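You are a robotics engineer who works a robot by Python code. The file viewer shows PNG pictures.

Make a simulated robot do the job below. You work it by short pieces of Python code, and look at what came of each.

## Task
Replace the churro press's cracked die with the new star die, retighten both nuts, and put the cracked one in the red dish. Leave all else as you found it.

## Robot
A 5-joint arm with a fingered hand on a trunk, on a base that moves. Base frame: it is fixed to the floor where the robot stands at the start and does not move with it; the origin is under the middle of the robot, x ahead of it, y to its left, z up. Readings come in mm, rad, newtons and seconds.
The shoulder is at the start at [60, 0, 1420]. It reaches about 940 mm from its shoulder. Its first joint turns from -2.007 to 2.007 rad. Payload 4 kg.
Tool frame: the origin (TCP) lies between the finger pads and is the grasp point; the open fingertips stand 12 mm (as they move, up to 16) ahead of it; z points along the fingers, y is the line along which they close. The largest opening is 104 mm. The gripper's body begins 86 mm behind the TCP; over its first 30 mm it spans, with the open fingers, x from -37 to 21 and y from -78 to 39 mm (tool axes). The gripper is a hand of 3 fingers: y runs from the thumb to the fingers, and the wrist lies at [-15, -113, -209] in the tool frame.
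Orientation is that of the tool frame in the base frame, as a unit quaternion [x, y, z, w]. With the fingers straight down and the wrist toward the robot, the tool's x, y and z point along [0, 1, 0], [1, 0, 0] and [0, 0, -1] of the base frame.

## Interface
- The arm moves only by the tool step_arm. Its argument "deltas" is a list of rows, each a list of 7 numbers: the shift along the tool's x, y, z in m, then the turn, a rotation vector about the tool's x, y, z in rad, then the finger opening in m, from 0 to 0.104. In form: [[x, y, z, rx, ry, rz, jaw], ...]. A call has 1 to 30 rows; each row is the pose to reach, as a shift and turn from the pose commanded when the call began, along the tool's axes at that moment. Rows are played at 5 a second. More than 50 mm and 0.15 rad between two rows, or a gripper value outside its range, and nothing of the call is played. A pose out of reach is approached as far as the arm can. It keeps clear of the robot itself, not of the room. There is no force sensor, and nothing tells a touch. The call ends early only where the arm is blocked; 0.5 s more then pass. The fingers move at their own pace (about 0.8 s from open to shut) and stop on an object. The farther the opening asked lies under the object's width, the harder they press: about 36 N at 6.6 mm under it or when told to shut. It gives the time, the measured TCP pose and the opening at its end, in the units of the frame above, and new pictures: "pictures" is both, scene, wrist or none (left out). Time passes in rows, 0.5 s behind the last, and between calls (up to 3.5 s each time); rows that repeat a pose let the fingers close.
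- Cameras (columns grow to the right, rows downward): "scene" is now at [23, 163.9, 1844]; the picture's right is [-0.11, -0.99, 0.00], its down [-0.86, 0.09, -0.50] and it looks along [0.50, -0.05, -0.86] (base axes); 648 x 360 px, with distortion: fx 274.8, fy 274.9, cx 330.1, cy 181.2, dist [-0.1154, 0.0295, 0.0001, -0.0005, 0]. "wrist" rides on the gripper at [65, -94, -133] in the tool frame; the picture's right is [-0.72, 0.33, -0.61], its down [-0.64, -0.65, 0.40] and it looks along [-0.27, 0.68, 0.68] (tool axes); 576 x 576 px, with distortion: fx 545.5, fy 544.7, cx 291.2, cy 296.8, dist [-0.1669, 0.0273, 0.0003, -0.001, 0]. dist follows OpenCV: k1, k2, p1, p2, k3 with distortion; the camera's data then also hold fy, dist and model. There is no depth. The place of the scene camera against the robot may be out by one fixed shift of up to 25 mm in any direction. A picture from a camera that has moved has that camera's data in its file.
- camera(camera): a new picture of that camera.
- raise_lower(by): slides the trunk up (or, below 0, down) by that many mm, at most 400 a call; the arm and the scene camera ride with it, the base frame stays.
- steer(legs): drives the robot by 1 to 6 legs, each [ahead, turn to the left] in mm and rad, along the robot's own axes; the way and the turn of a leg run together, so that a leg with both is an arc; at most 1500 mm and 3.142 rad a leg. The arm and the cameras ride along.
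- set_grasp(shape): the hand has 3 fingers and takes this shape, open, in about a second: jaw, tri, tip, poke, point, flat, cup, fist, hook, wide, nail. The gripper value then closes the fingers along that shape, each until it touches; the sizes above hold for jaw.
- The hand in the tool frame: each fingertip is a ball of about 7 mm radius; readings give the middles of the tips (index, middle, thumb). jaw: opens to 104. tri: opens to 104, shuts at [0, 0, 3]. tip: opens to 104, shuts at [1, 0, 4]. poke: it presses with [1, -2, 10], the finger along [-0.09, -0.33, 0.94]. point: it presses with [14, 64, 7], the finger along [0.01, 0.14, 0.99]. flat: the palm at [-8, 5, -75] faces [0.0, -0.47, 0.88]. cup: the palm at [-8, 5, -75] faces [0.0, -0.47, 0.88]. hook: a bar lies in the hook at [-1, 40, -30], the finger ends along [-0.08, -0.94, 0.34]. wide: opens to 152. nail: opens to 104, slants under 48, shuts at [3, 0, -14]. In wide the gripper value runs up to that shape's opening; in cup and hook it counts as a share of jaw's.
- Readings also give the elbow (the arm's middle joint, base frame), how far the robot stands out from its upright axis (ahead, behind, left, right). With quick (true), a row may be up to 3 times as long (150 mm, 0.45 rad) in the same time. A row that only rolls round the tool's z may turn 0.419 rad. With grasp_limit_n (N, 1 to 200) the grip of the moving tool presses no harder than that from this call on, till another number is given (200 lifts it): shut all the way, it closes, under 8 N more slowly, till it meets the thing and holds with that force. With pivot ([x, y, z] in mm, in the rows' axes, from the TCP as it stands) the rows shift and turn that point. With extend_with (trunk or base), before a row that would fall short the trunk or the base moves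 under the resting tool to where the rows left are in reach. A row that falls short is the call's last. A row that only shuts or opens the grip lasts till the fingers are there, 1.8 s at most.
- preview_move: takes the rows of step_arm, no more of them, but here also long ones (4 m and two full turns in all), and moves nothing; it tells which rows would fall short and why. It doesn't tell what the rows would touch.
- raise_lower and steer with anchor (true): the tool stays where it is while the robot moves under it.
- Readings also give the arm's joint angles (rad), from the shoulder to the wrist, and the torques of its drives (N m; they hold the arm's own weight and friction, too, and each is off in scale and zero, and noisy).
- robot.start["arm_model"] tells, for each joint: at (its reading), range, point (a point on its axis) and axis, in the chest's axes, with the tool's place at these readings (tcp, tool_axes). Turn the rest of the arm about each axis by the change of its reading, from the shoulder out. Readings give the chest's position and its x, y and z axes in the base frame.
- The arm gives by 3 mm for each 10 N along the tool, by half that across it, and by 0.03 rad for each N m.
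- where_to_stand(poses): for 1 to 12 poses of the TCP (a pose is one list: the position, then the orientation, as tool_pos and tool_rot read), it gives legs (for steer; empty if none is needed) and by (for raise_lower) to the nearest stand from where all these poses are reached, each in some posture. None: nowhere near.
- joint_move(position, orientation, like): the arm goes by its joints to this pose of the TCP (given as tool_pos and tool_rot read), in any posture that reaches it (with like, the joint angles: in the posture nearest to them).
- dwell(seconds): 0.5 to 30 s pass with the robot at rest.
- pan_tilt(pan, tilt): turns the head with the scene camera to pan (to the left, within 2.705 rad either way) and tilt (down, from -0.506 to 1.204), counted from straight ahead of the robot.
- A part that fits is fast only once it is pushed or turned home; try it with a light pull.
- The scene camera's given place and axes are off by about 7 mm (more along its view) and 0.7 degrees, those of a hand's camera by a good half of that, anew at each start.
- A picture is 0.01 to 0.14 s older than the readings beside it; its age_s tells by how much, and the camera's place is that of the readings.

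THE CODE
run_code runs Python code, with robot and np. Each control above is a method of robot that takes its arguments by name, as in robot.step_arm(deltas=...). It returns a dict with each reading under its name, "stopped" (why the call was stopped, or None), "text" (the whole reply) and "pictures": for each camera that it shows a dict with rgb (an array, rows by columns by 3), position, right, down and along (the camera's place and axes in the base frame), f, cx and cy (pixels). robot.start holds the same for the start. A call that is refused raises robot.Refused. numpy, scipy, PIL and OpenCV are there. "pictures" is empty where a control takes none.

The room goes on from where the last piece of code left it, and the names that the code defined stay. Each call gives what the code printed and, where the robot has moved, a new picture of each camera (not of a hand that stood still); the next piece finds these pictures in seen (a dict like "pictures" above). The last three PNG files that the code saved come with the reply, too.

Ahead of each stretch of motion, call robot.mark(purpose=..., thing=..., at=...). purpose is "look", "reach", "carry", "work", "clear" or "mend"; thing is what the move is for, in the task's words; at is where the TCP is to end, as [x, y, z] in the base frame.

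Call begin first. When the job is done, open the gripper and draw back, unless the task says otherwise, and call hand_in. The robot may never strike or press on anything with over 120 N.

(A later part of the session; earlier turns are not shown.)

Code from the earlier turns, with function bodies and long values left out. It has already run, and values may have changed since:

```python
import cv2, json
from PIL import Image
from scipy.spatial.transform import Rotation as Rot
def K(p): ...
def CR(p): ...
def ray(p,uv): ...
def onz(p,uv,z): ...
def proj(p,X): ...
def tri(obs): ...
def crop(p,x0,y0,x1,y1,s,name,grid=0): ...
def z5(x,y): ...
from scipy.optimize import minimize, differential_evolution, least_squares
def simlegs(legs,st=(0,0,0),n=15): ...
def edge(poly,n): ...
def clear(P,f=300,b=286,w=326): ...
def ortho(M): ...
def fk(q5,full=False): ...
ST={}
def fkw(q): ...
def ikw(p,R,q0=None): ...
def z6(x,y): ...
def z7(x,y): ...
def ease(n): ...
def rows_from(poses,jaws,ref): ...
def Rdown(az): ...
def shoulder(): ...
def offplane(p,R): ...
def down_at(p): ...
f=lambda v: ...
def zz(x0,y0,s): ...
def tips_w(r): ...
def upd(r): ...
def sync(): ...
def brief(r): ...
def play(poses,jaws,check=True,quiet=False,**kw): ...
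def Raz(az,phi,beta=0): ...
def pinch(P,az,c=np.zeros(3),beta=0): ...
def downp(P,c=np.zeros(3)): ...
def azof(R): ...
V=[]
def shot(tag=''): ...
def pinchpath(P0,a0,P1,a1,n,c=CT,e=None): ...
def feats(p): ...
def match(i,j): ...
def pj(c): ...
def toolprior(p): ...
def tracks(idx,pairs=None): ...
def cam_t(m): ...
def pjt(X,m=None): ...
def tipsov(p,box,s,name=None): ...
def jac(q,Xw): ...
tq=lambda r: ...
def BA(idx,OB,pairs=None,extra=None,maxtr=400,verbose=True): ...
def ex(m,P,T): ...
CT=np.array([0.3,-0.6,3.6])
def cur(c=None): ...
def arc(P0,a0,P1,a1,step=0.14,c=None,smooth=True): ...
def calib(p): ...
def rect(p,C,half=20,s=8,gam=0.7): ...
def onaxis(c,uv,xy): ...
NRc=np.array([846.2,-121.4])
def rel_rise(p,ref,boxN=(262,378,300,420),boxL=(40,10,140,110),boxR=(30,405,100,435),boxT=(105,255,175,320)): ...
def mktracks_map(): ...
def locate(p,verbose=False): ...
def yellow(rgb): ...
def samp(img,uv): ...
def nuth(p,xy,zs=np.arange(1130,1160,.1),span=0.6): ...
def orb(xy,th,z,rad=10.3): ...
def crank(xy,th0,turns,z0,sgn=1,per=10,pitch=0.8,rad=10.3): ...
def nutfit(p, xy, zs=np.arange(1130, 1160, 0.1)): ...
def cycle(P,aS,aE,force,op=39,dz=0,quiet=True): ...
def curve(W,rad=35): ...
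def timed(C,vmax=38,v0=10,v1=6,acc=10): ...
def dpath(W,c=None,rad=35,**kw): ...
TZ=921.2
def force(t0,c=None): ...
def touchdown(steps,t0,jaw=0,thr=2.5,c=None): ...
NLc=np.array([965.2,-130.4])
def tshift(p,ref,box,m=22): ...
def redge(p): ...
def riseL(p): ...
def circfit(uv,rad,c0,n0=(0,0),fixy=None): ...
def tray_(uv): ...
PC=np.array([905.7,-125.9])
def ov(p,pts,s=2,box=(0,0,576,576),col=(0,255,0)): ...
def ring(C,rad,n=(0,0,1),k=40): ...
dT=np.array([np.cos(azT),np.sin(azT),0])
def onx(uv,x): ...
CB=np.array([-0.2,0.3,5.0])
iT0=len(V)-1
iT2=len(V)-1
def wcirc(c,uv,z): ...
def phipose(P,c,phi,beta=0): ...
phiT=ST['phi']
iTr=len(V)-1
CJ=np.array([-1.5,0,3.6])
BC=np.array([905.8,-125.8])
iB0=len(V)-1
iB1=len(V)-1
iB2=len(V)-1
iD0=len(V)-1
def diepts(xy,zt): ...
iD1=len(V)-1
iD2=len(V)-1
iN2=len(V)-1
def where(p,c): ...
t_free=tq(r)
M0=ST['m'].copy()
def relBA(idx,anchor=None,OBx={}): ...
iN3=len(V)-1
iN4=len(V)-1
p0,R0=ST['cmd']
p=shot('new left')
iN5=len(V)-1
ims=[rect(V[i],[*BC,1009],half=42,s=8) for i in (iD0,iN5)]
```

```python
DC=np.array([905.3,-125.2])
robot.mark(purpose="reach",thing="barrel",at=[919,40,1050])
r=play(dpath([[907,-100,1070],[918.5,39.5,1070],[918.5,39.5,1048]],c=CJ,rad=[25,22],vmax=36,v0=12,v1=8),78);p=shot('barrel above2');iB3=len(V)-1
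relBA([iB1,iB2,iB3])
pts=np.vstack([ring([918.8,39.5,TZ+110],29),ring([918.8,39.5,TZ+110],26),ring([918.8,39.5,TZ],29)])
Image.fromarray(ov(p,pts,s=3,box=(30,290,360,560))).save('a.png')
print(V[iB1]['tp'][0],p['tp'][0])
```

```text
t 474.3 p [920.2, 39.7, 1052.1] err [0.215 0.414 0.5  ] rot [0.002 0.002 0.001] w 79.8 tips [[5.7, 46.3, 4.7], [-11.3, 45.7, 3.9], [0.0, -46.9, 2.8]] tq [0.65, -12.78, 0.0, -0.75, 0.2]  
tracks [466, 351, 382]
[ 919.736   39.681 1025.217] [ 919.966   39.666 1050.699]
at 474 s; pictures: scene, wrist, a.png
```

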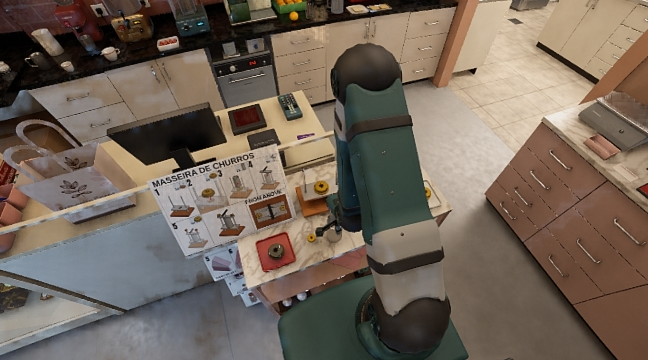

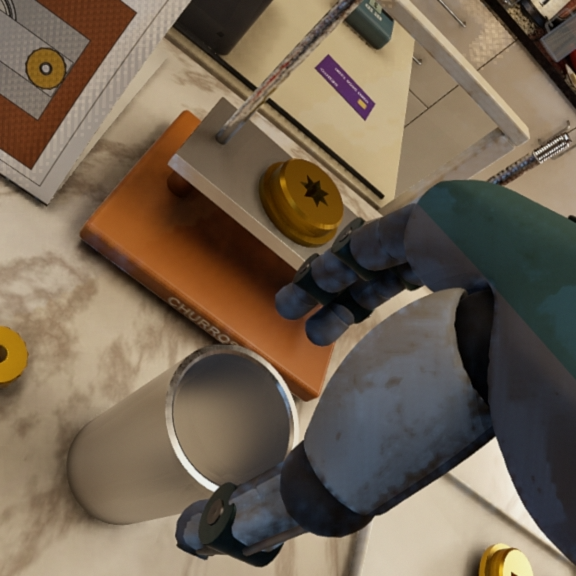

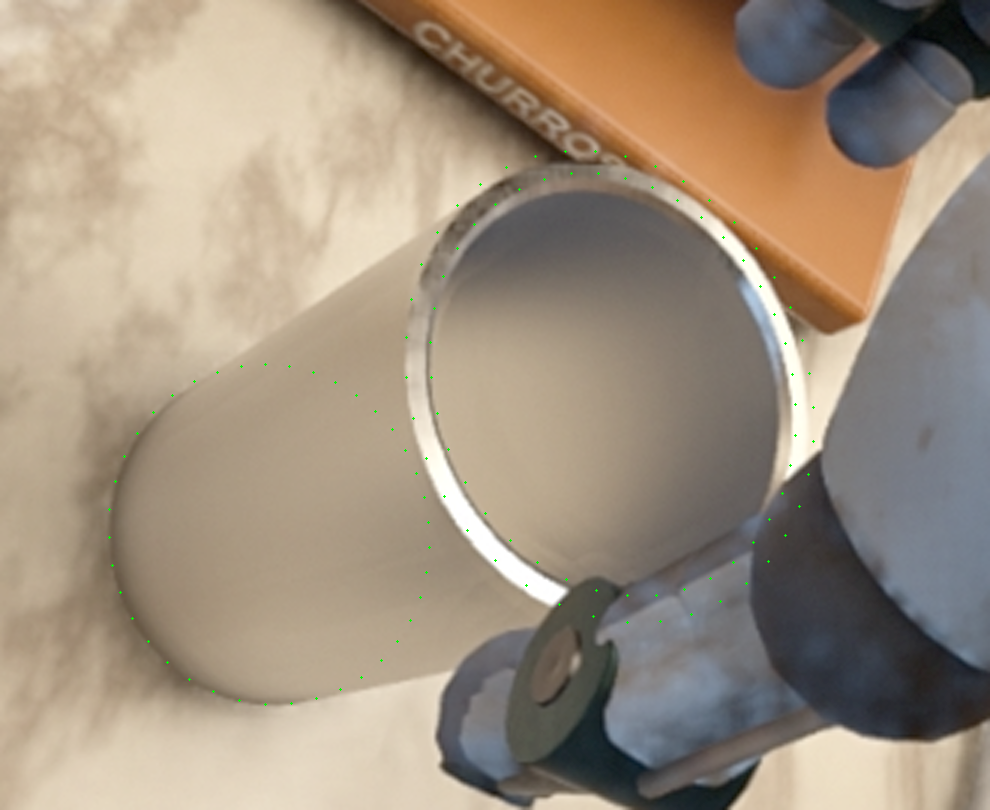

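```python
B1=np.array([918.5,40.0,1022.0])
robot.mark(purpose="reach",thing="barrel",at=[920,40,1025])
ps=[downp(B1+[0,0,z],CJ) for z in (14,5,0)]
r=play(ps+[ps[-1]],[78]*3+[0],grasp_limit_n=18);p=shot('barrel closed2');iB4=len(V)-1
robot.mark(purpose="carry",thing="barrel",at=[906.5,-125.2,1120])
r=play(dpath([[918.5,40,1135],[905.2,-124.5,1135],[905.2,-124.5,1117]],c=CJ,rad=[60,14],vmax=30,v0=6,v1=4,acc=6),0);t_free=tq(r);p=shot('barrel entry');iB5=len(V)-1
locate(p,True)
Image.fromarray(np.hstack([cv2.resize(V[i]['rgb'][300:550,40:350],None,fx=2,fy=2,interpolation=cv2.INTER_CUBIC) for i in (iB0,iB0+1,iB5)])).save('a.png')
```

```text
t 477.1 p [921.2, 40.4, 1024.9] err [ 1.215  0.614 -0.7  ] rot [0.002 0.002 0.001] w 51.0 tips [[5.1, 32.4, 4.4], [-11.7, 31.0, 4.2], [-0.3, -33.2, 2.2]] tq [0.93, -13.87, 0.58, -0.58, 0.19]  
t 480.2 p [907.4, -124.6, 1119.1] err [ 0.711  0.085 -1.5  ] rot [0.    0.    0.002] w 47.5 tips [[6.5, 31.1, 4.1], [-11.1, 30.6, 4.7], [-0.3, -33.2, 2.2]] tq [0.86, -18.94, -5.2, -1.3, 0.22]  
loc 91 59 [-0.628 -0.339  0.559 -0.324  0.195  0.501]
at 480 s; pictures: scene, wrist, a.png
```

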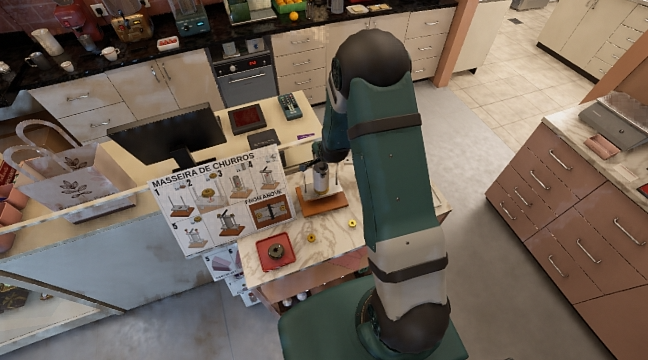

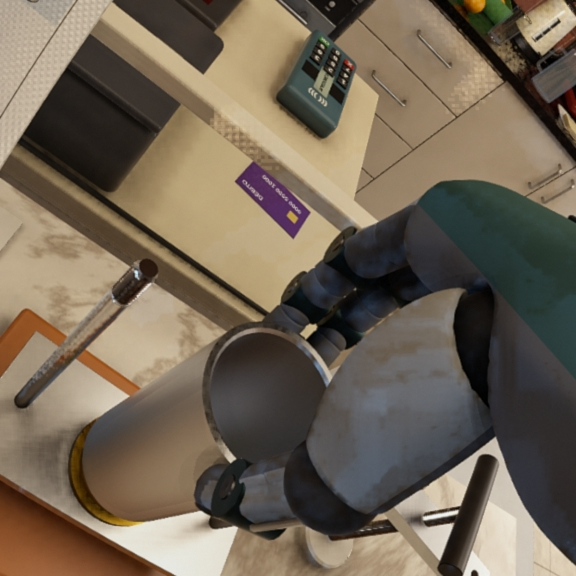

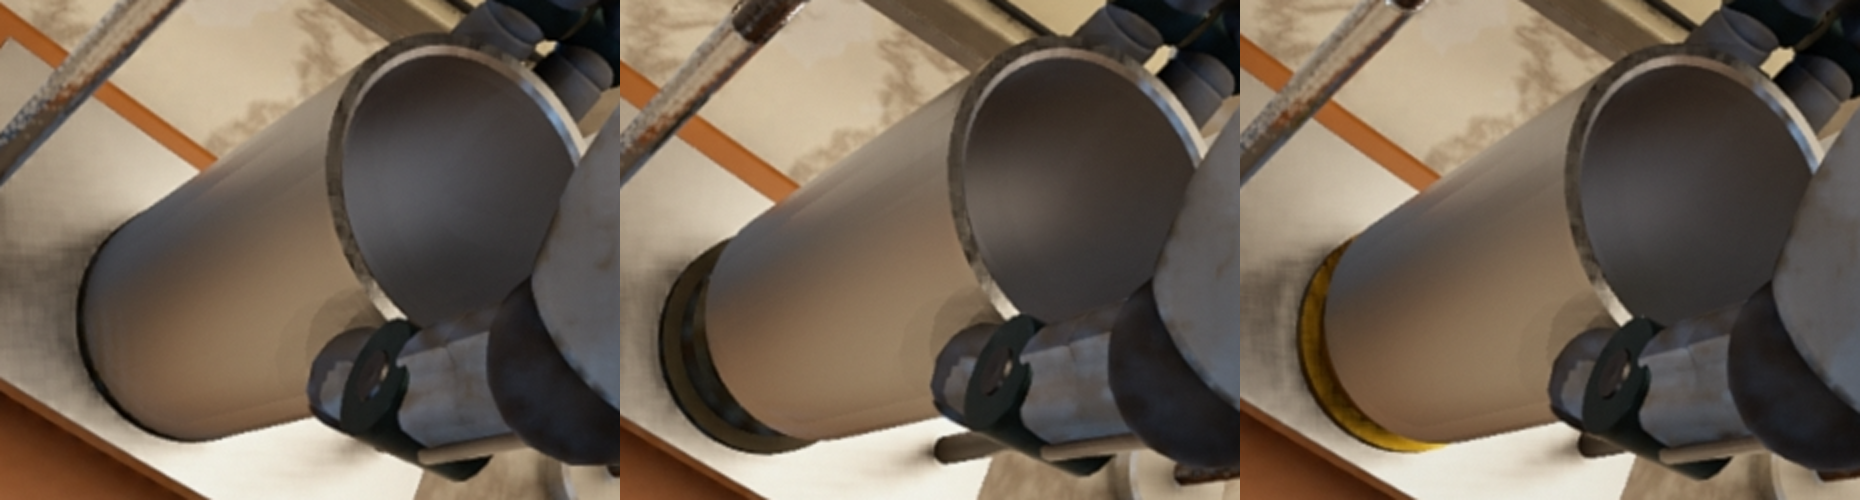

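```python
print(p['tp'][0],where(p,np.array([-1.6,-0.6,104.7])))
robot.mark(purpose="carry",thing="barrel",at=[906.8,-125.8,1102])
p0,R0=ST['cmd']
r=play([(p0+[0,-0.7,-z],R0) for z in (3,6,9,12)],0);print(force(t_free,CJ))
touchdown([4,2,2,1.5],t_free,thr=6,c=CJ);p=shot('barrel seated');iB6=len(V)-1;locate(p,True);print(p['tp'][0],V[iB0]['tp'][0])
Image.fromarray(np.hstack([V[iB0]['rgb'],p['rgb']])).save('a.png')
```

```text
[ 907.043 -125.31  1119.484] [ 905.38  -124.661 1014.786]
t 481.2 p [908.4, -127.4, 1107.0] err [ 1.711 -2.015 -1.6  ] rot [ 0.002 -0.002  0.002] w 47.5 tips [[6.5, 31.1, 4.1], [-11.1, 30.6, 4.7], [-0.3, -33.2, 2.2]] tq [0.7, -18.75, -5.59, -1.36, 0.24]  
[-0.238  0.932  0.903]
cmd z 1104.6 meas 1103.3 F [-0.682 -0.359 -0.716] w 47.5
cmd z 1102.6 meas 1102.7 F [0.06  1.166 4.302] w 47.5
cmd z 1100.6 meas 1102.2 F [ 1.747 -0.983  8.71 ] w 47.6
loc 103 62 [ 0.092 -0.259  0.463  0.181  0.38   0.447]
[ 907.404 -126.406 1102.728] [ 906.594 -125.793 1101.724]
at 483 s; pictures: scene, wrist, a.png
```

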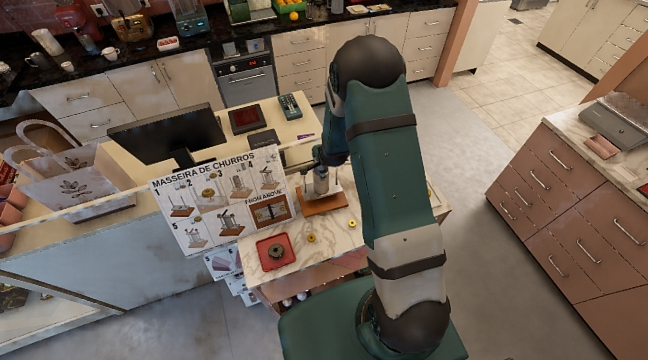

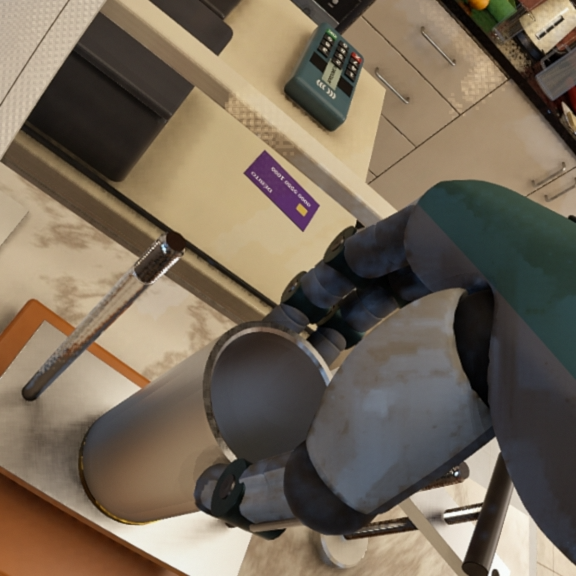

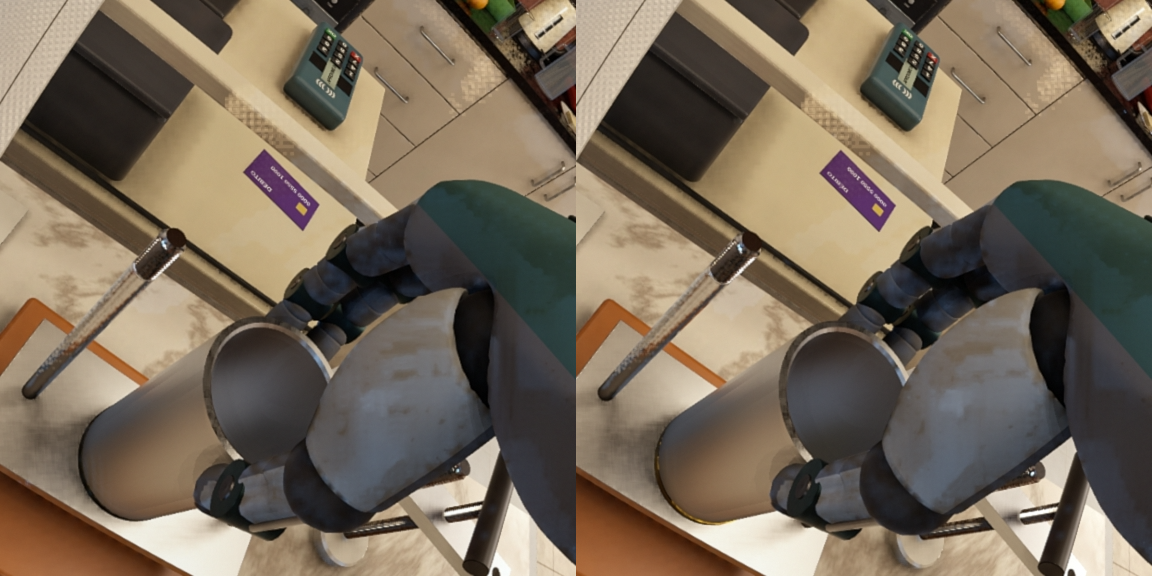

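```python
robot.mark(purpose="clear",thing="barrel",at=[907,-126,1137])
p0,R0=ST['cmd']
r=play([(p0+[0,0,2],R0)]*2+[(p0+[0,0,z],R0) for z in (9,21,35)],[0,78,78,80,80]);p=shot('barrel left2');iB7=len(V)-1
iBa=[i for i,q in enumerate(V) if q['tag']=='barrel above'][0]
relBA([iBa,iB0,iB5,iB6,iB7])
ims=[rect(V[i],[*BC,1107.5],half=38,s=9) for i in (iBa,iB7)]
for im in ims: cv2.circle(im,(342,342),int(26*9),(0,255,0),1);cv2.circle(im,(342,342),int(29*9),(0,255,0),1)
Image.fromarray(np.hstack(ims)).save('a.png')
```

```text
t 485.0 p [907.9, -124.8, 1135.8] err [1.211 0.585 0.2  ] rot [0.    0.    0.002] w 82.1 tips [[6.0, 46.9, 3.9], [-10.5, 47.4, 5.3], [0.2, -47.9, 2.7]] tq [0.75, -16.09, -3.88, -0.63, 0.18]  
tracks [387, 350, 383, 379, 399]
at 485 s; pictures: scene, wrist, a.png
```

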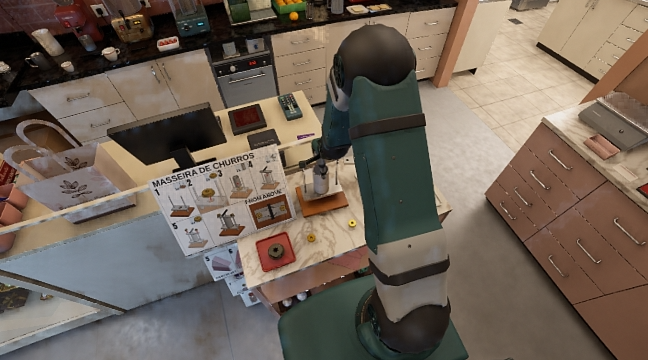

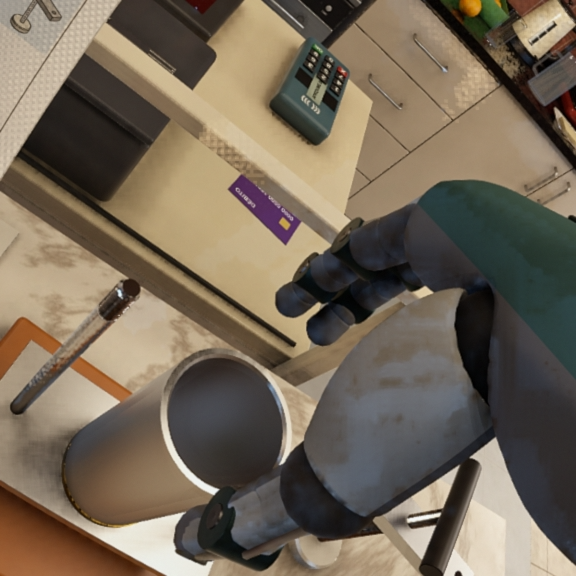

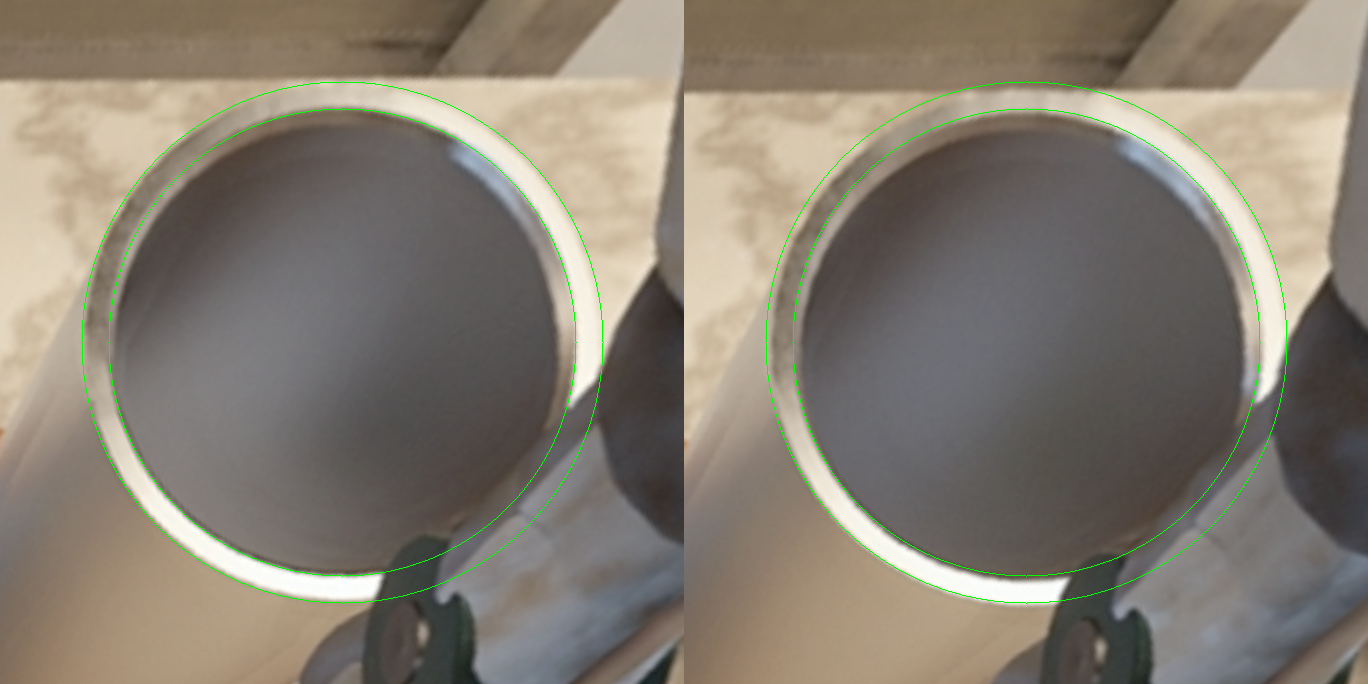

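```python
BC2=np.array([905.6,-125.3])
robot.mark(purpose="reach",thing="crossbar with T-handle",at=[715.5,-170,1090])
r=robot.set_grasp(shape='tip');upd(r);brief(r)
pT,RT=ST['T_table'];HT=pT+RT@CB
P,u=timed(curve([cur(CB)[0],[905,-126,1190],[*HT[:2],1190],HT+[0,0,26]],[35,60]),vmax=38,v0=12,v1=7)
r=play([phipose(p_,CB,phiT*t) for p_,t in zip(P,u)],104);p=shot('T above2');iT5=len(V)-1
relBA([iTr-2,iTr-1,iTr,iTr+1,iT5])
for i in (iTr-1,iTr,iT5): print(V[i]['tag'],V[i]['tp'][0],V[i]['r']['tool_pos'])
print(pT)
```

```text
t 485.9 p [907.8, -124.9, 1135.6] err [1.111 0.485 0.   ] rot [0.    0.    0.002] w 91.7 tips [[0.0, 58.2, 2.1], [-9.4, -3.2, -42.1], [0.6, -59.9, 1.1]] tq [0.71, -15.81, -4.19, -0.66, 0.18]  
t 488.9 p [716.4, -171.4, 1089.6] err [ 0.95  -1.544 -0.591] rot [-0.003 -0.002 -0.003] w 96.6 tips [[0.0, 58.2, 2.1], [-9.1, -3.8, -47.4], [-0.4, -59.5, 2.3]] tq [1.06, -18.64, -5.4, -0.66, 0.14]  
tracks [307, 324, 252, 236, 284]
T down [ 715.372 -170.208 1065.388] [714.9, -170.0, 1065.2]
T released [ 715.603 -170.114 1063.404] [716.3, -171.5, 1063.6]
T above2 [ 716.43  -170.685 1089.003] [716.4, -171.4, 1089.6]
[ 715.45  -169.856 1064.191]
at 489 s; pictures: scene, wrist
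```

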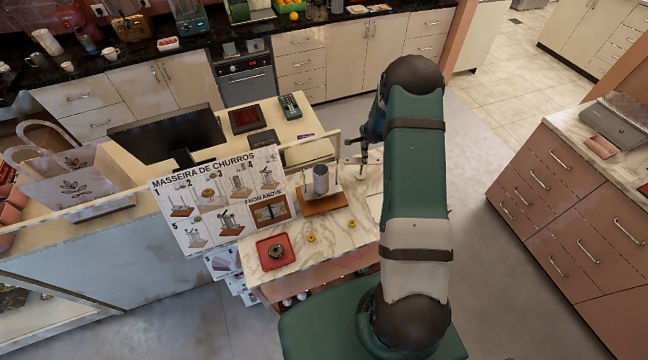

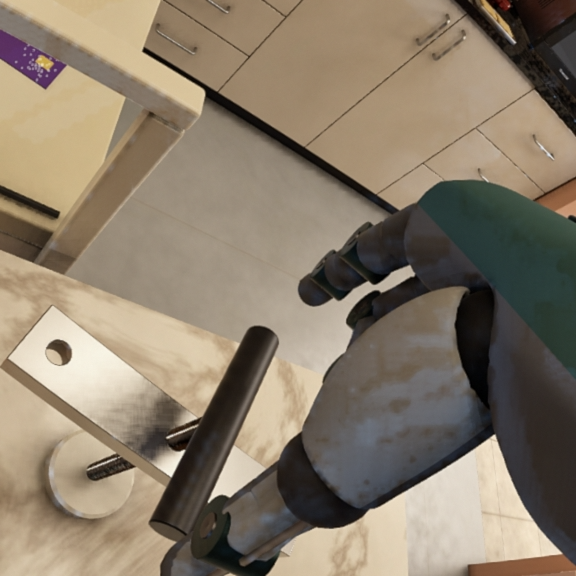

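```python
ps=[(pT+[-0.6,0.3,1.6+z],RT) for z in (14,5,0)]
r=play(ps+[ps[-1]],[104]*3+[0],grasp_limit_n=25);p=shot('T closed2');iT6=len(V)-1
def tdiff(p): return tshift(p,V[iT0],(55,275,105,312)),tshift(p,V[iTr-2],(55,270,110,350)),tshift(p,V[iTr-2],(95,440,150,480)),tshift(p,V[iTr-2],(295,535,330,560))
print(tdiff(V[iTr-2]));print(tdiff(p))
```

```text
t 493.6 p [717.0, -171.0, 1065.1] err [ 2.15  -1.444 -0.691] rot [-0.005 -0.002 -0.001] w 87.0 tips [[0.1, 47.8, 3.2], [-9.4, -3.3, -52.9], [0.1, -51.3, 4.5]] tq [0.77, -18.87, -4.41, -0.65, 0.2]  
(array([-21.45,  14.65]), array([0.05, 0.05]), array([ 0.25, -0.15]), array([0.35, 0.25]))
(array([-21.45,  16.35]), array([-1.35,  1.25]), array([-0.45,  1.35]), array([0.65, 0.65]))
at 494 s; pictures: scene, wrist
```

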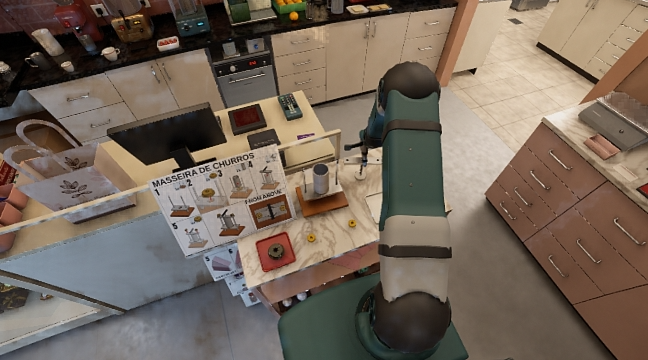

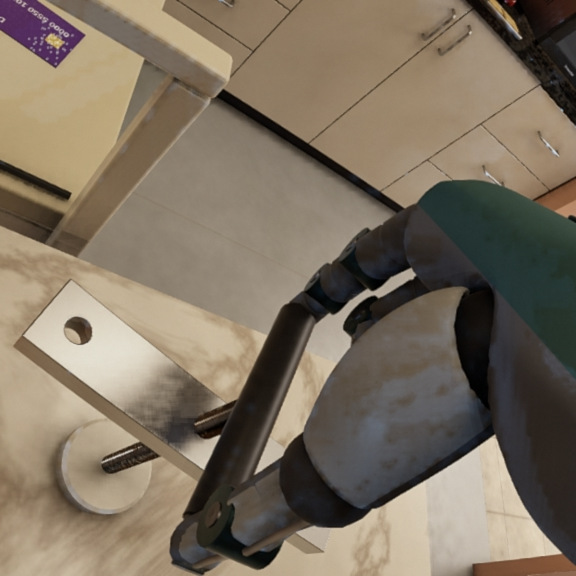

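```python
robot.mark(purpose="carry",thing="crossbar with T-handle",at=[906,-125.5,1258])
P0=cur(CB)[0]
E=np.array([905.3,-125.0,1254.0])
P,u=timed(curve([P0,[*P0[:2],1302],[*E[:2],1302],E],[60,22]),vmax=28,v0=5,v1=4,acc=6);print(len(P))
r=play([phipose(p_,CB,phiT) for p_ in P],0);t_free=tq(r);p=shot('T entry');iT7=len(V)-1
print(tdiff(p)[1:])
relBA([iT0,iT0+1,iT2,iB7,iT7])
for i in (iT0,iT0+1,iT2,iT7): print(V[i]['tag'],V[i]['tp'][0],V[i]['r']['tool_pos'],Rot.from_matrix(V[i]['tp'][1]@V[iT0]['tp'][1].T).as_rotvec())
Image.fromarray(np.hstack([cv2.resize(V[i]['rgb'][260:576,0:340],None,fx=2.5,fy=2.5,interpolation=cv2.INTER_CUBIC) for i in (iT2,iT7)])).save('a.png')
```

```text
20
t 498.2 p [905.4, -124.8, 1258.7] err [-0.287 -0.071 -0.291] rot [-0.003  0.003  0.002] w 86.2 tips [[0.1, 47.8, 3.2], [-8.9, -1.8, -58.6], [0.7, -50.3, 3.5]] tq [0.77, -16.55, -8.05, -1.21, 0.25]  
(array([-2.55, -0.45]), array([-1.35,  0.45]), array([-2.35,  2.35]))
tracks [408, 419, 277, 200, 250]
T closed [ 906.276 -125.888 1158.265] [906.6, -126.8, 1157.4] [0. 0. 0.]
T lift1 [ 906.151 -126.3   1186.752] [906.6, -125.1, 1187.7] [ 0.003 -0.001  0.   ]
T lift2 [ 905.76  -126.498 1248.586] [907.3, -126.1, 1248.3] [ 0.005 -0.003  0.   ]
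T entry [ 904.358 -125.688 1257.409] [905.4, -124.8, 1258.7] [0.003 0.    0.003]
at 498 s; pictures: scene, wrist, a.png
```

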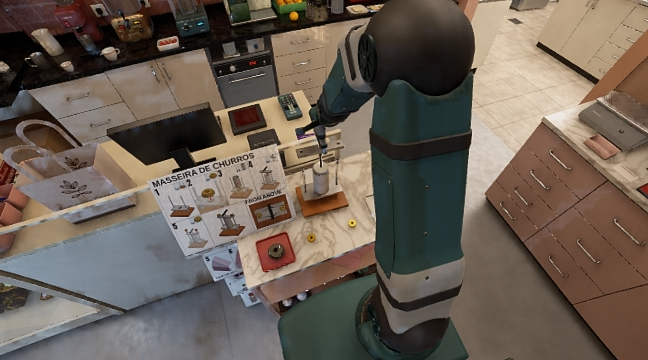

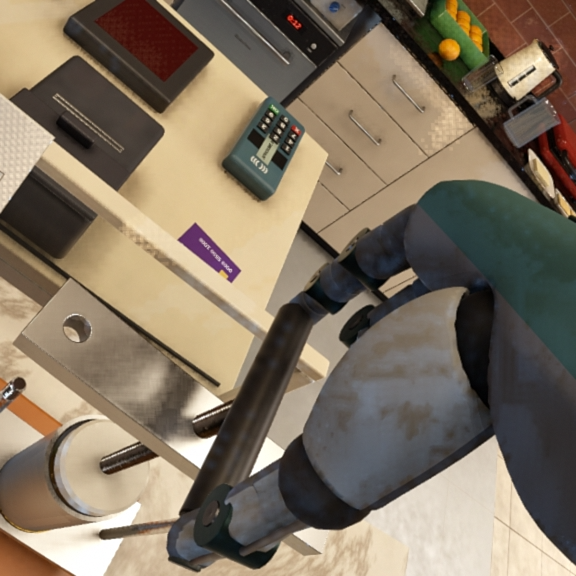

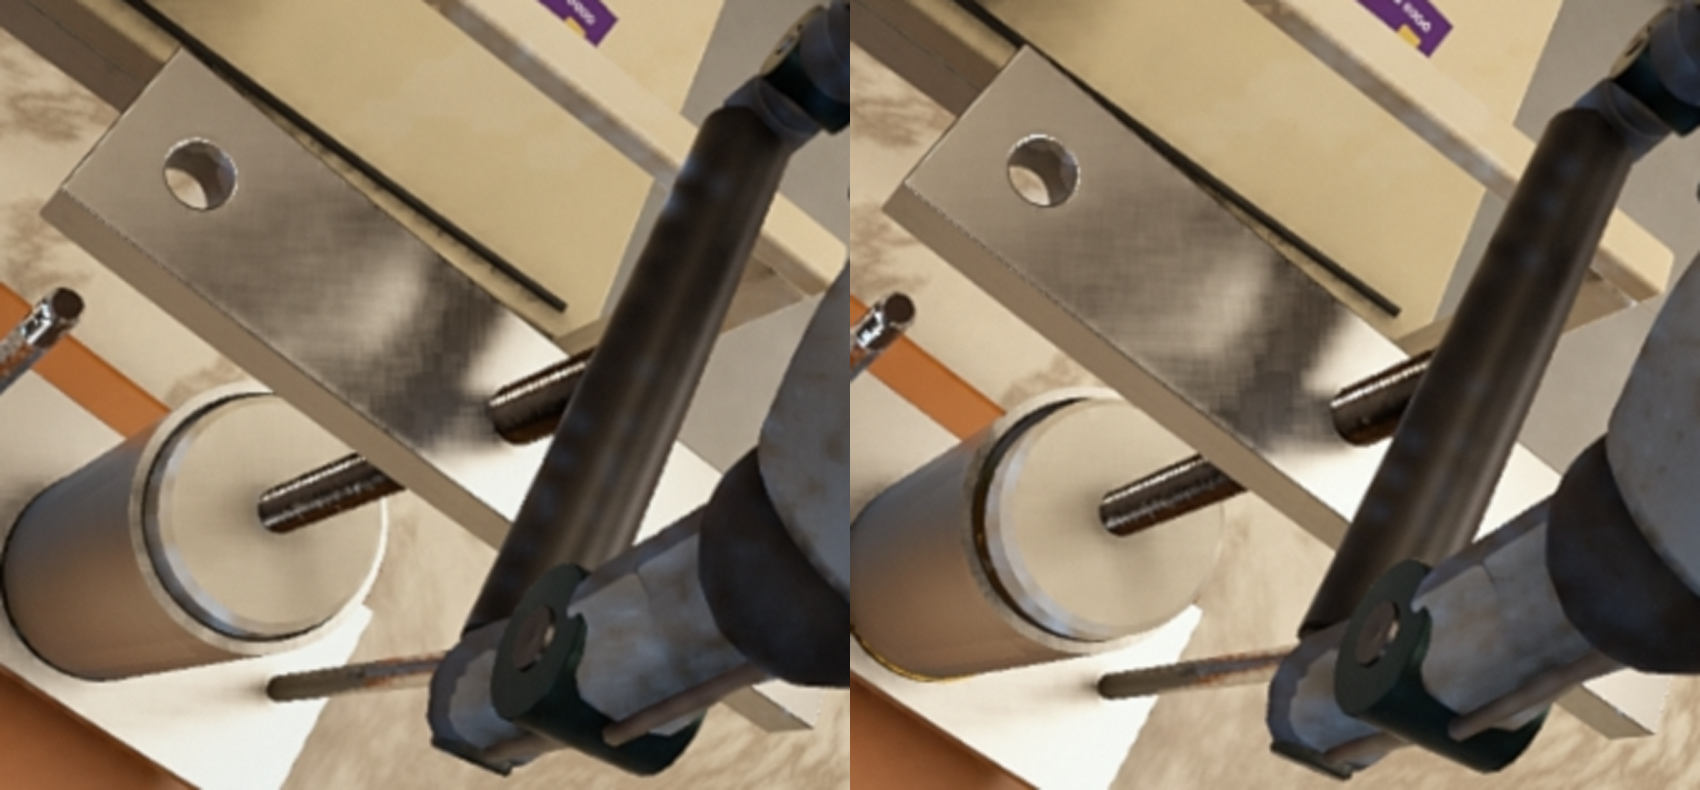

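```python
pt0,Rt0=V[iT0]['tp'];c0=V[iT0]['c']
toT=lambda X:Rt0.T@(np.array(X,float)-pt0)
FE={'A':(onz(c0,(72.5,278),1118.3),(60,268,90,292)),'B':(onz(c0,(25.5,335),1118.3),(14,322,40,350)),'hole':(np.r_[NLc,1118.3],(62,312,98,347)),'stem':(np.r_[PC,1118.3],(192,410,222,440)),'pist':(np.r_[PC,1023.6],(98,448,128,478)),'C':(onz(c0,(325,551),1118.3),(302,538,330,558)),'hnd':(np.r_[PC,1154.9]+43*dT+[0,0,5],(278,298,305,322))}
XT={k:toT(v[0]) for k,v in FE.items()}
def gshift(p,ref,box,m=9):
    x0,y0,x1,y1=box
    def g(q):
        if 'gm' not in q:
            a_=cv2.GaussianBlur(np.log(q['rgb'].astype(np.float32).mean(2)+20),(0,0),0.8);q['gm']=np.sqrt(np.hypot(cv2.Sobel(a_,5,1,0),cv2.Sobel(a_,5,0,1)))
        return q['gm']
    T=g(ref)[y0:y1,x0:x1];X0=max(0,x0-m);Y0=max(0,y0-m);I=g(p)[Y0:y1+m,X0:x1+m]
    res=cv2.resize(cv2.matchTemplate(I,T,cv2.TM_CCOEFF_NORMED),None,fx=10,fy=10,interpolation=cv2.INTER_CUBIC);_,mx,_,l=cv2.minMaxLoc(res)
    return np.array([(l[0]+.5)/10-.5+X0-x0,(l[1]+.5)/10-.5+Y0-y0]),mx
HB=toT(np.r_[PC,1154.9])
def inhand(p,keys,ref,base=np.zeros(6),verbose=True):
    def tf(x,X): return HB+Rot.from_rotvec(x[3:]/100).apply(X-HB)+x[:3]
    ob={k:gshift(p,ref,FE[k][1]) for k in keys}
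    if verbose: print({k:(v[0].round(1).tolist(),round(v[1],2)) for k,v in ob.items()})
    f=lambda x:np.r_[np.concatenate([(pjt(tf(x,XT[k]))[0]-pjt(tf(base,XT[k]))[0]-ob[k][0])/(0.4 if ob[k][1]>.6 else 3) for k in keys]),x/[1,1,1,1,3,2]]
    s_=least_squares(f,base,loss='soft_l1');return s_.x,lambda X:tf(s_.x,X)
x2,_=inhand(V[iT2],['A','B','stem','C','hnd'],V[iT0]);print(x2)
def report(p,keys=['A','B','hole','stem','pist','C','hnd']):
    x,tf=inhand(p,keys,V[iT2],x2);pt,Rt=p['tp'];print('inhand',x)
    o={}
    for k,X,tg in (('piston',np.r_[PC,1014],BC2),('holeL',np.r_[NLc,1107.5],NLc),('holeR',np.r_[NRc,1107.5],NRc)):
        w=pt+Rt@tf(toT(X));o[k]=w[:2]-tg;print(k,o[k],'z',round(w[2],1))
    return o
o=report(V[iT7]);o=report(V[iT2])
```

```text
{'A': ([-0.4, 2.2], 0.44), 'B': ([9.4, 9.4], 0.53), 'stem': ([-1.2, 0.9], 0.94), 'C': ([-1.2, 0.5], 0.94), 'hnd': ([-0.6, 0.6], 0.98)}
[-0.051 -0.487  0.036  0.135  0.642 -0.355]
{'A': ([-5.5, 1.8], 0.65), 'B': ([-3.2, -1.8], 0.94), 'hole': ([-2.8, -1.4], 0.97), 'stem': ([-3.3, 0.2], 0.94), 'pist': ([-3.7, 1.1], 0.97), 'C': ([-3.6, 2.5], 0.95), 'hnd': ([-1.6, 0.6], 0.95)}
inhand [ 0.88  -1.27   0.08   0.737  0.962  0.491]
piston [0.53 2.08] z 1113.0
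holeL [-0.496  1.701] z 1207.1
holeR [-0.471  1.967] z 1206.0
{'A': ([0.4, 0.2], 1.0), 'B': ([0.1, -0.1], 1.0), 'hole': ([-0.0, -0.1], 1.0), 'stem': ([-0.1, 0.1], 1.0), 'pist': ([-0.0, 0.1], 1.0), 'C': ([-0.2, -0.1], 1.0), 'hnd': ([-0.2, 0.2], 1.0)}
inhand [-0.089 -0.361  0.295  0.183  0.625 -0.285]
piston [0.914 0.143] z 1104.0
holeL [-0.096  0.282] z 1198.1
holeR [-0.117 -0.077] z 1197.0
at 498 s; pictures: none, as the robot has not moved
```

```python
p0,R0=ST['cmd']
r=play([(p0+[0,-1.8,-z],R0) for z in (1.5,5,9,13,17)],0);F=force(t_free,CB);print(F)
if F[2]<3:
    p0,R0=ST['cmd'];dz=p0[2]-1193.0
    r=play([(p0+[0,0,-dz*t],R0) for t in ease(6)],0);print(force(t_free,CB));p=shot('T holes');iT8=len(V)-1
    relBA([iT0,iT0+1,iT2,iB7,iT7,iT8]);pt0_,_=V[iT0]['tp'];print(pt0_-pt0)
    o=report(p)
    Image.fromarray(np.hstack([cv2.resize(V[i]['rgb'][260:576,0:340],None,fx=2.5,fy=2.5,interpolation=cv2.INTER_CUBIC) for i in (iT0+1,iT8)])).save('a.png')
```

```text
t 499.6 p [904.7, -128.6, 1240.4] err [-0.987 -2.071 -1.591] rot [-0.001  0.003  0.002] w 86.1 tips [[0.1, 47.8, 3.2], [-8.9, -1.8, -58.6], [-0.1, -51.7, 2.8]] tq [0.72, -16.49, -8.01, -1.28, 0.24]  
[0.014 0.423 0.335]
t 501.3 p [906.7, -125.6, 1192.1] err [ 1.013  0.929 -0.9  ] rot [-0.003  0.001  0.   ] w 86.1 tips [[0.1, 47.8, 3.2], [-8.9, -1.8, -58.6], [-1.0, -50.3, 3.3]] tq [0.56, -17.03, -6.55, -1.2, 0.25]  
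[-0.49  -1.344 -1.066]
tracks [361, 405, 290, 237, 270, 356]
[0.039 0.08  0.099]
{'A': ([5.5, 9.4], 0.53), 'B': ([-3.6, 1.6], 0.85), 'hole': ([-3.1, 1.2], 0.94), 'stem': ([-1.7, 1.1], 0.94), 'pist': ([9.3, -3.4], 0.31), 'C': ([-2.6, 1.0], 0.92), 'hnd': ([-1.6, 0.6], 0.93)}
inhand [ 0.349 -1.709 -0.012 -0.455  1.248 -0.866]
piston [ 0.965 -0.421] z 1048.4
holeL [-0.025  1.163] z 1142.5
holeR [-0.116 -0.228] z 1141.3
at 501 s; pictures: scene, wrist, a.png
```

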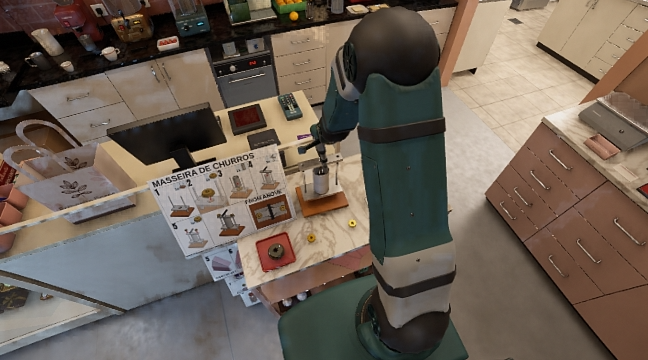

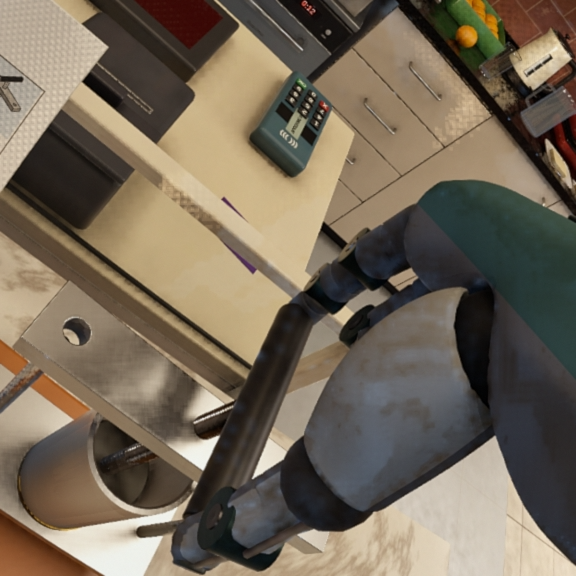

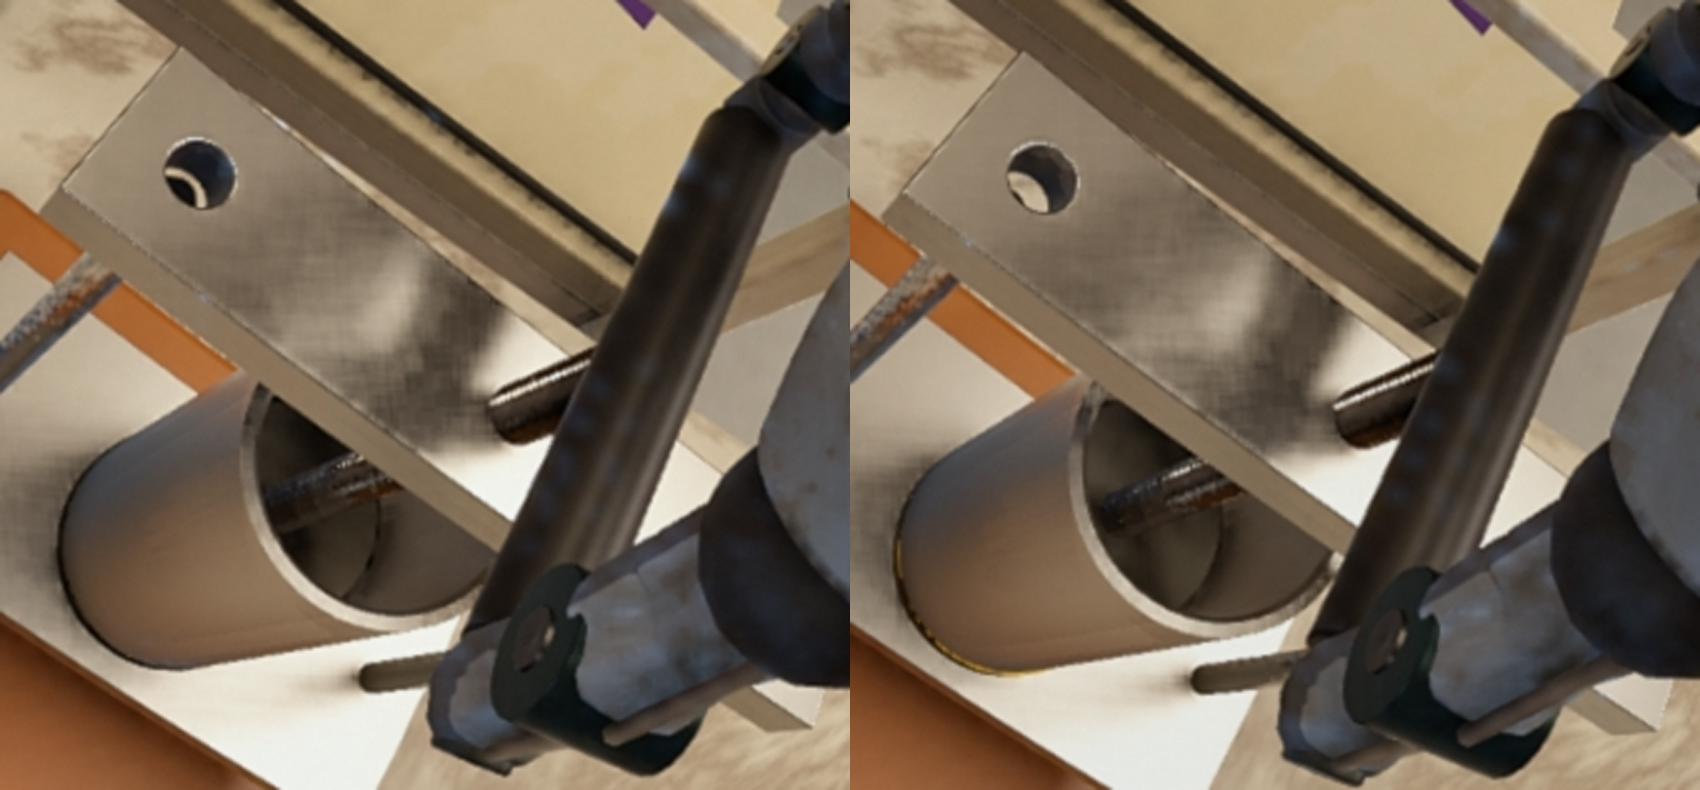

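```python
robot.mark(purpose="carry",thing="crossbar with T-handle",at=[906.3,-126,1158])
p0,R0=ST['cmd']
r=play([(p0+[0,-0.4,-z],R0) for z in (3,5.5,8,11)],0);F=force(t_free,CB);print(F)
if F[2]<3:
    p0,R0=ST['cmd']
    r=play([(p0+[0,0,-z],R0) for z in (5,11,16,20)],0);F=force(t_free,CB);print(F)
    if F[2]<3: touchdown([3,2,2,1.5],t_free,thr=6,c=CB)
p=shot('T seated');iT9=len(V)-1
Image.fromarray(np.hstack([V[iT0]['rgb'],p['rgb']])).save('a.png')
```

```text
t 502.4 p [905.3, -126.7, 1180.7] err [-0.387  0.229 -1.3  ] rot [-0.005  0.003  0.002] w 86.3 tips [[1.6, 47.1, 4.3], [-8.9, -1.8, -58.6], [0.2, -52.0, 3.2]] tq [0.91, -17.25, -6.85, -1.23, 0.19]  
[ 0.322 -1.532 -1.658]
t 504.2 p [905.5, -126.8, 1160.8] err [-0.187  0.129 -1.2  ] rot [-0.005 -0.001 -0.002] w 85.8 tips [[0.2, 47.4, 3.5], [-8.9, -1.8, -58.6], [0.8, -51.4, 3.2]] tq [0.56, -18.13, -5.58, -1.0, 0.24]  
[-0.811 -4.718 -5.031]
cmd z 1159.0 meas 1159.7 F [-1.622 -5.506 -2.868] w 85.7
cmd z 1157.0 meas 1159.3 F [ 0.479 -4.703  1.758] w 85.7
cmd z 1155.0 meas 1158.1 F [-1.002 -4.498  4.146] w 85.7
cmd z 1153.5 meas 1157.9 F [-1.02  -2.555  7.96 ] w 85.7
at 506 s; pictures: scene, wrist, a.png
```

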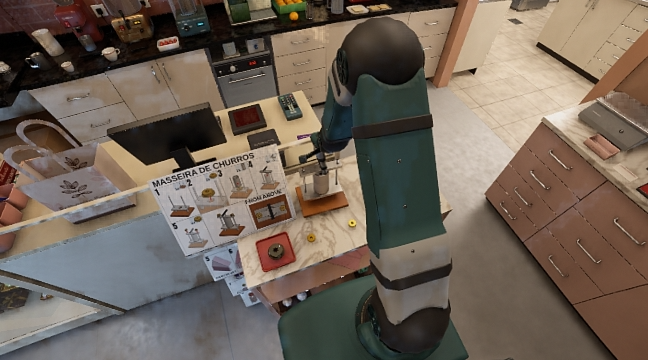

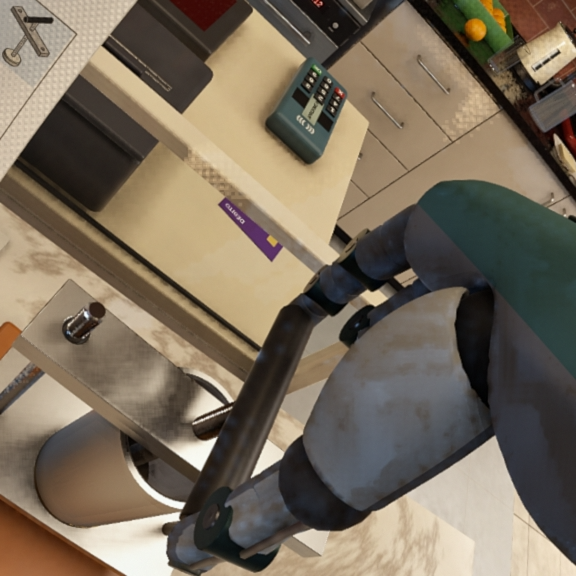

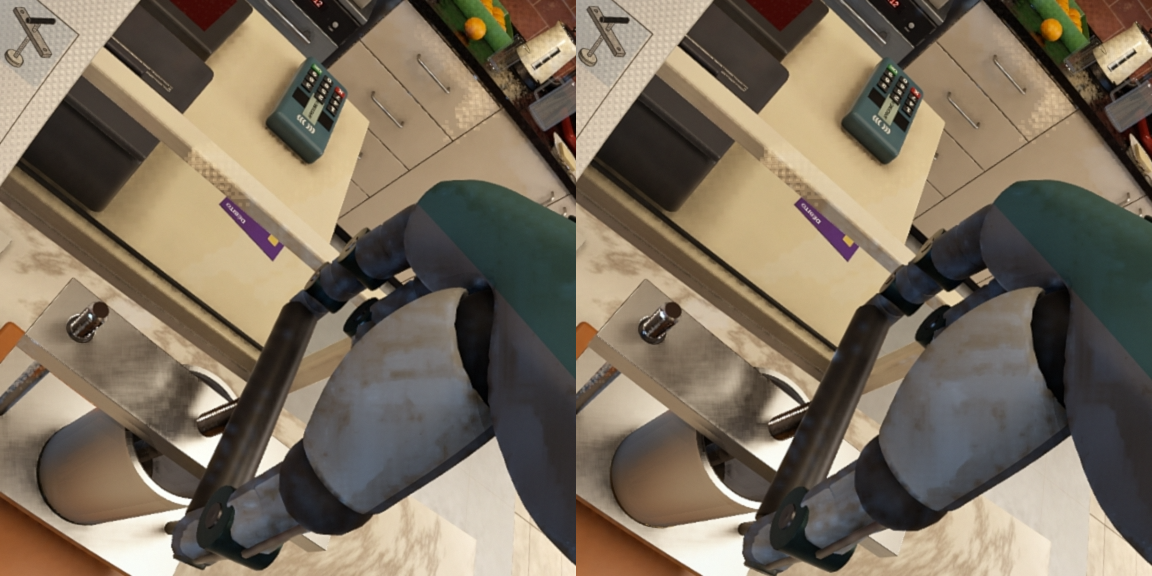

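```python
robot.mark(purpose="clear",thing="crossbar with T-handle",at=[906,-126,1193])
p0,R0=ST['cmd']
r=play([(p0+[0,0,4],R0)]*2+[(p0+[0,0,z],R0) for z in (10,24,39)],[0,104,104,104,104]);p=shot('T left2');iT10=len(V)-1
iTa=[i for i,q in enumerate(V) if q['tag']=='T above'][0]
iRl=[i for i,q in enumerate(V) if q['tag']=='nutR left'][0]
nr=onz(calib(V[iRl]),(210,421.5),TZ+16.4);print(nr)
robot.mark(purpose="reach",thing="right nut",at=[float(nr[0]),float(nr[1]),960])
P,u=timed(curve([cur()[0],[890,-20,1200],[*nr[:2],1120],[*nr[:2],956]],[50,50]),v0=15,v1=7)
r=play([phipose(p_,CT,phiT*max(0,1-3*t)) for p_,t in zip(P,u)],list(np.maximum(42,104-u*110)));p=shot('nutR above2');iR2=len(V)-1
relBA([iRl-2,iRl-1,iRl,iR2])
ims=[rect(V[i],nr,half=24,s=12) for i in (iRl,iR2)]
for im in ims: cv2.circle(im,(288,288),int(13.8*12),(0,255,0),1);cv2.circle(im,(288,288),int(4.5*12),(0,255,0),1)
Image.fromarray(np.hstack(ims)).save('a.png');Image.fromarray(np.hstack([V[iTa]['rgb'],V[iT10]['rgb']])).save('b.png')
```

```text
t 508.4 p [905.1, -126.4, 1191.6] err [-0.587  0.529 -0.9  ] rot [-0.005 -0.001  0.002] w 101.9 tips [[1.1, 58.7, 2.1], [-9.2, -3.3, -47.3], [0.8, -59.8, 1.6]] tq [0.75, -14.46, -5.34, -0.59, 0.2]  
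[841.157  24.514 937.6  ]
t 511.8 p [840.6, 22.6, 957.9] err [-0.075 -1.447 -1.7  ] rot [0.    0.    0.004] w 40.7 tips [[-0.5, 27.7, 4.1], [-9.2, -3.8, -47.6], [-0.7, -28.3, 3.4]] tq [0.76, -15.29, 0.44, -0.61, 0.21]  
tracks [264, 238, 234, 222]
at 512 s; pictures: scene, wrist, a.png, b.png
```

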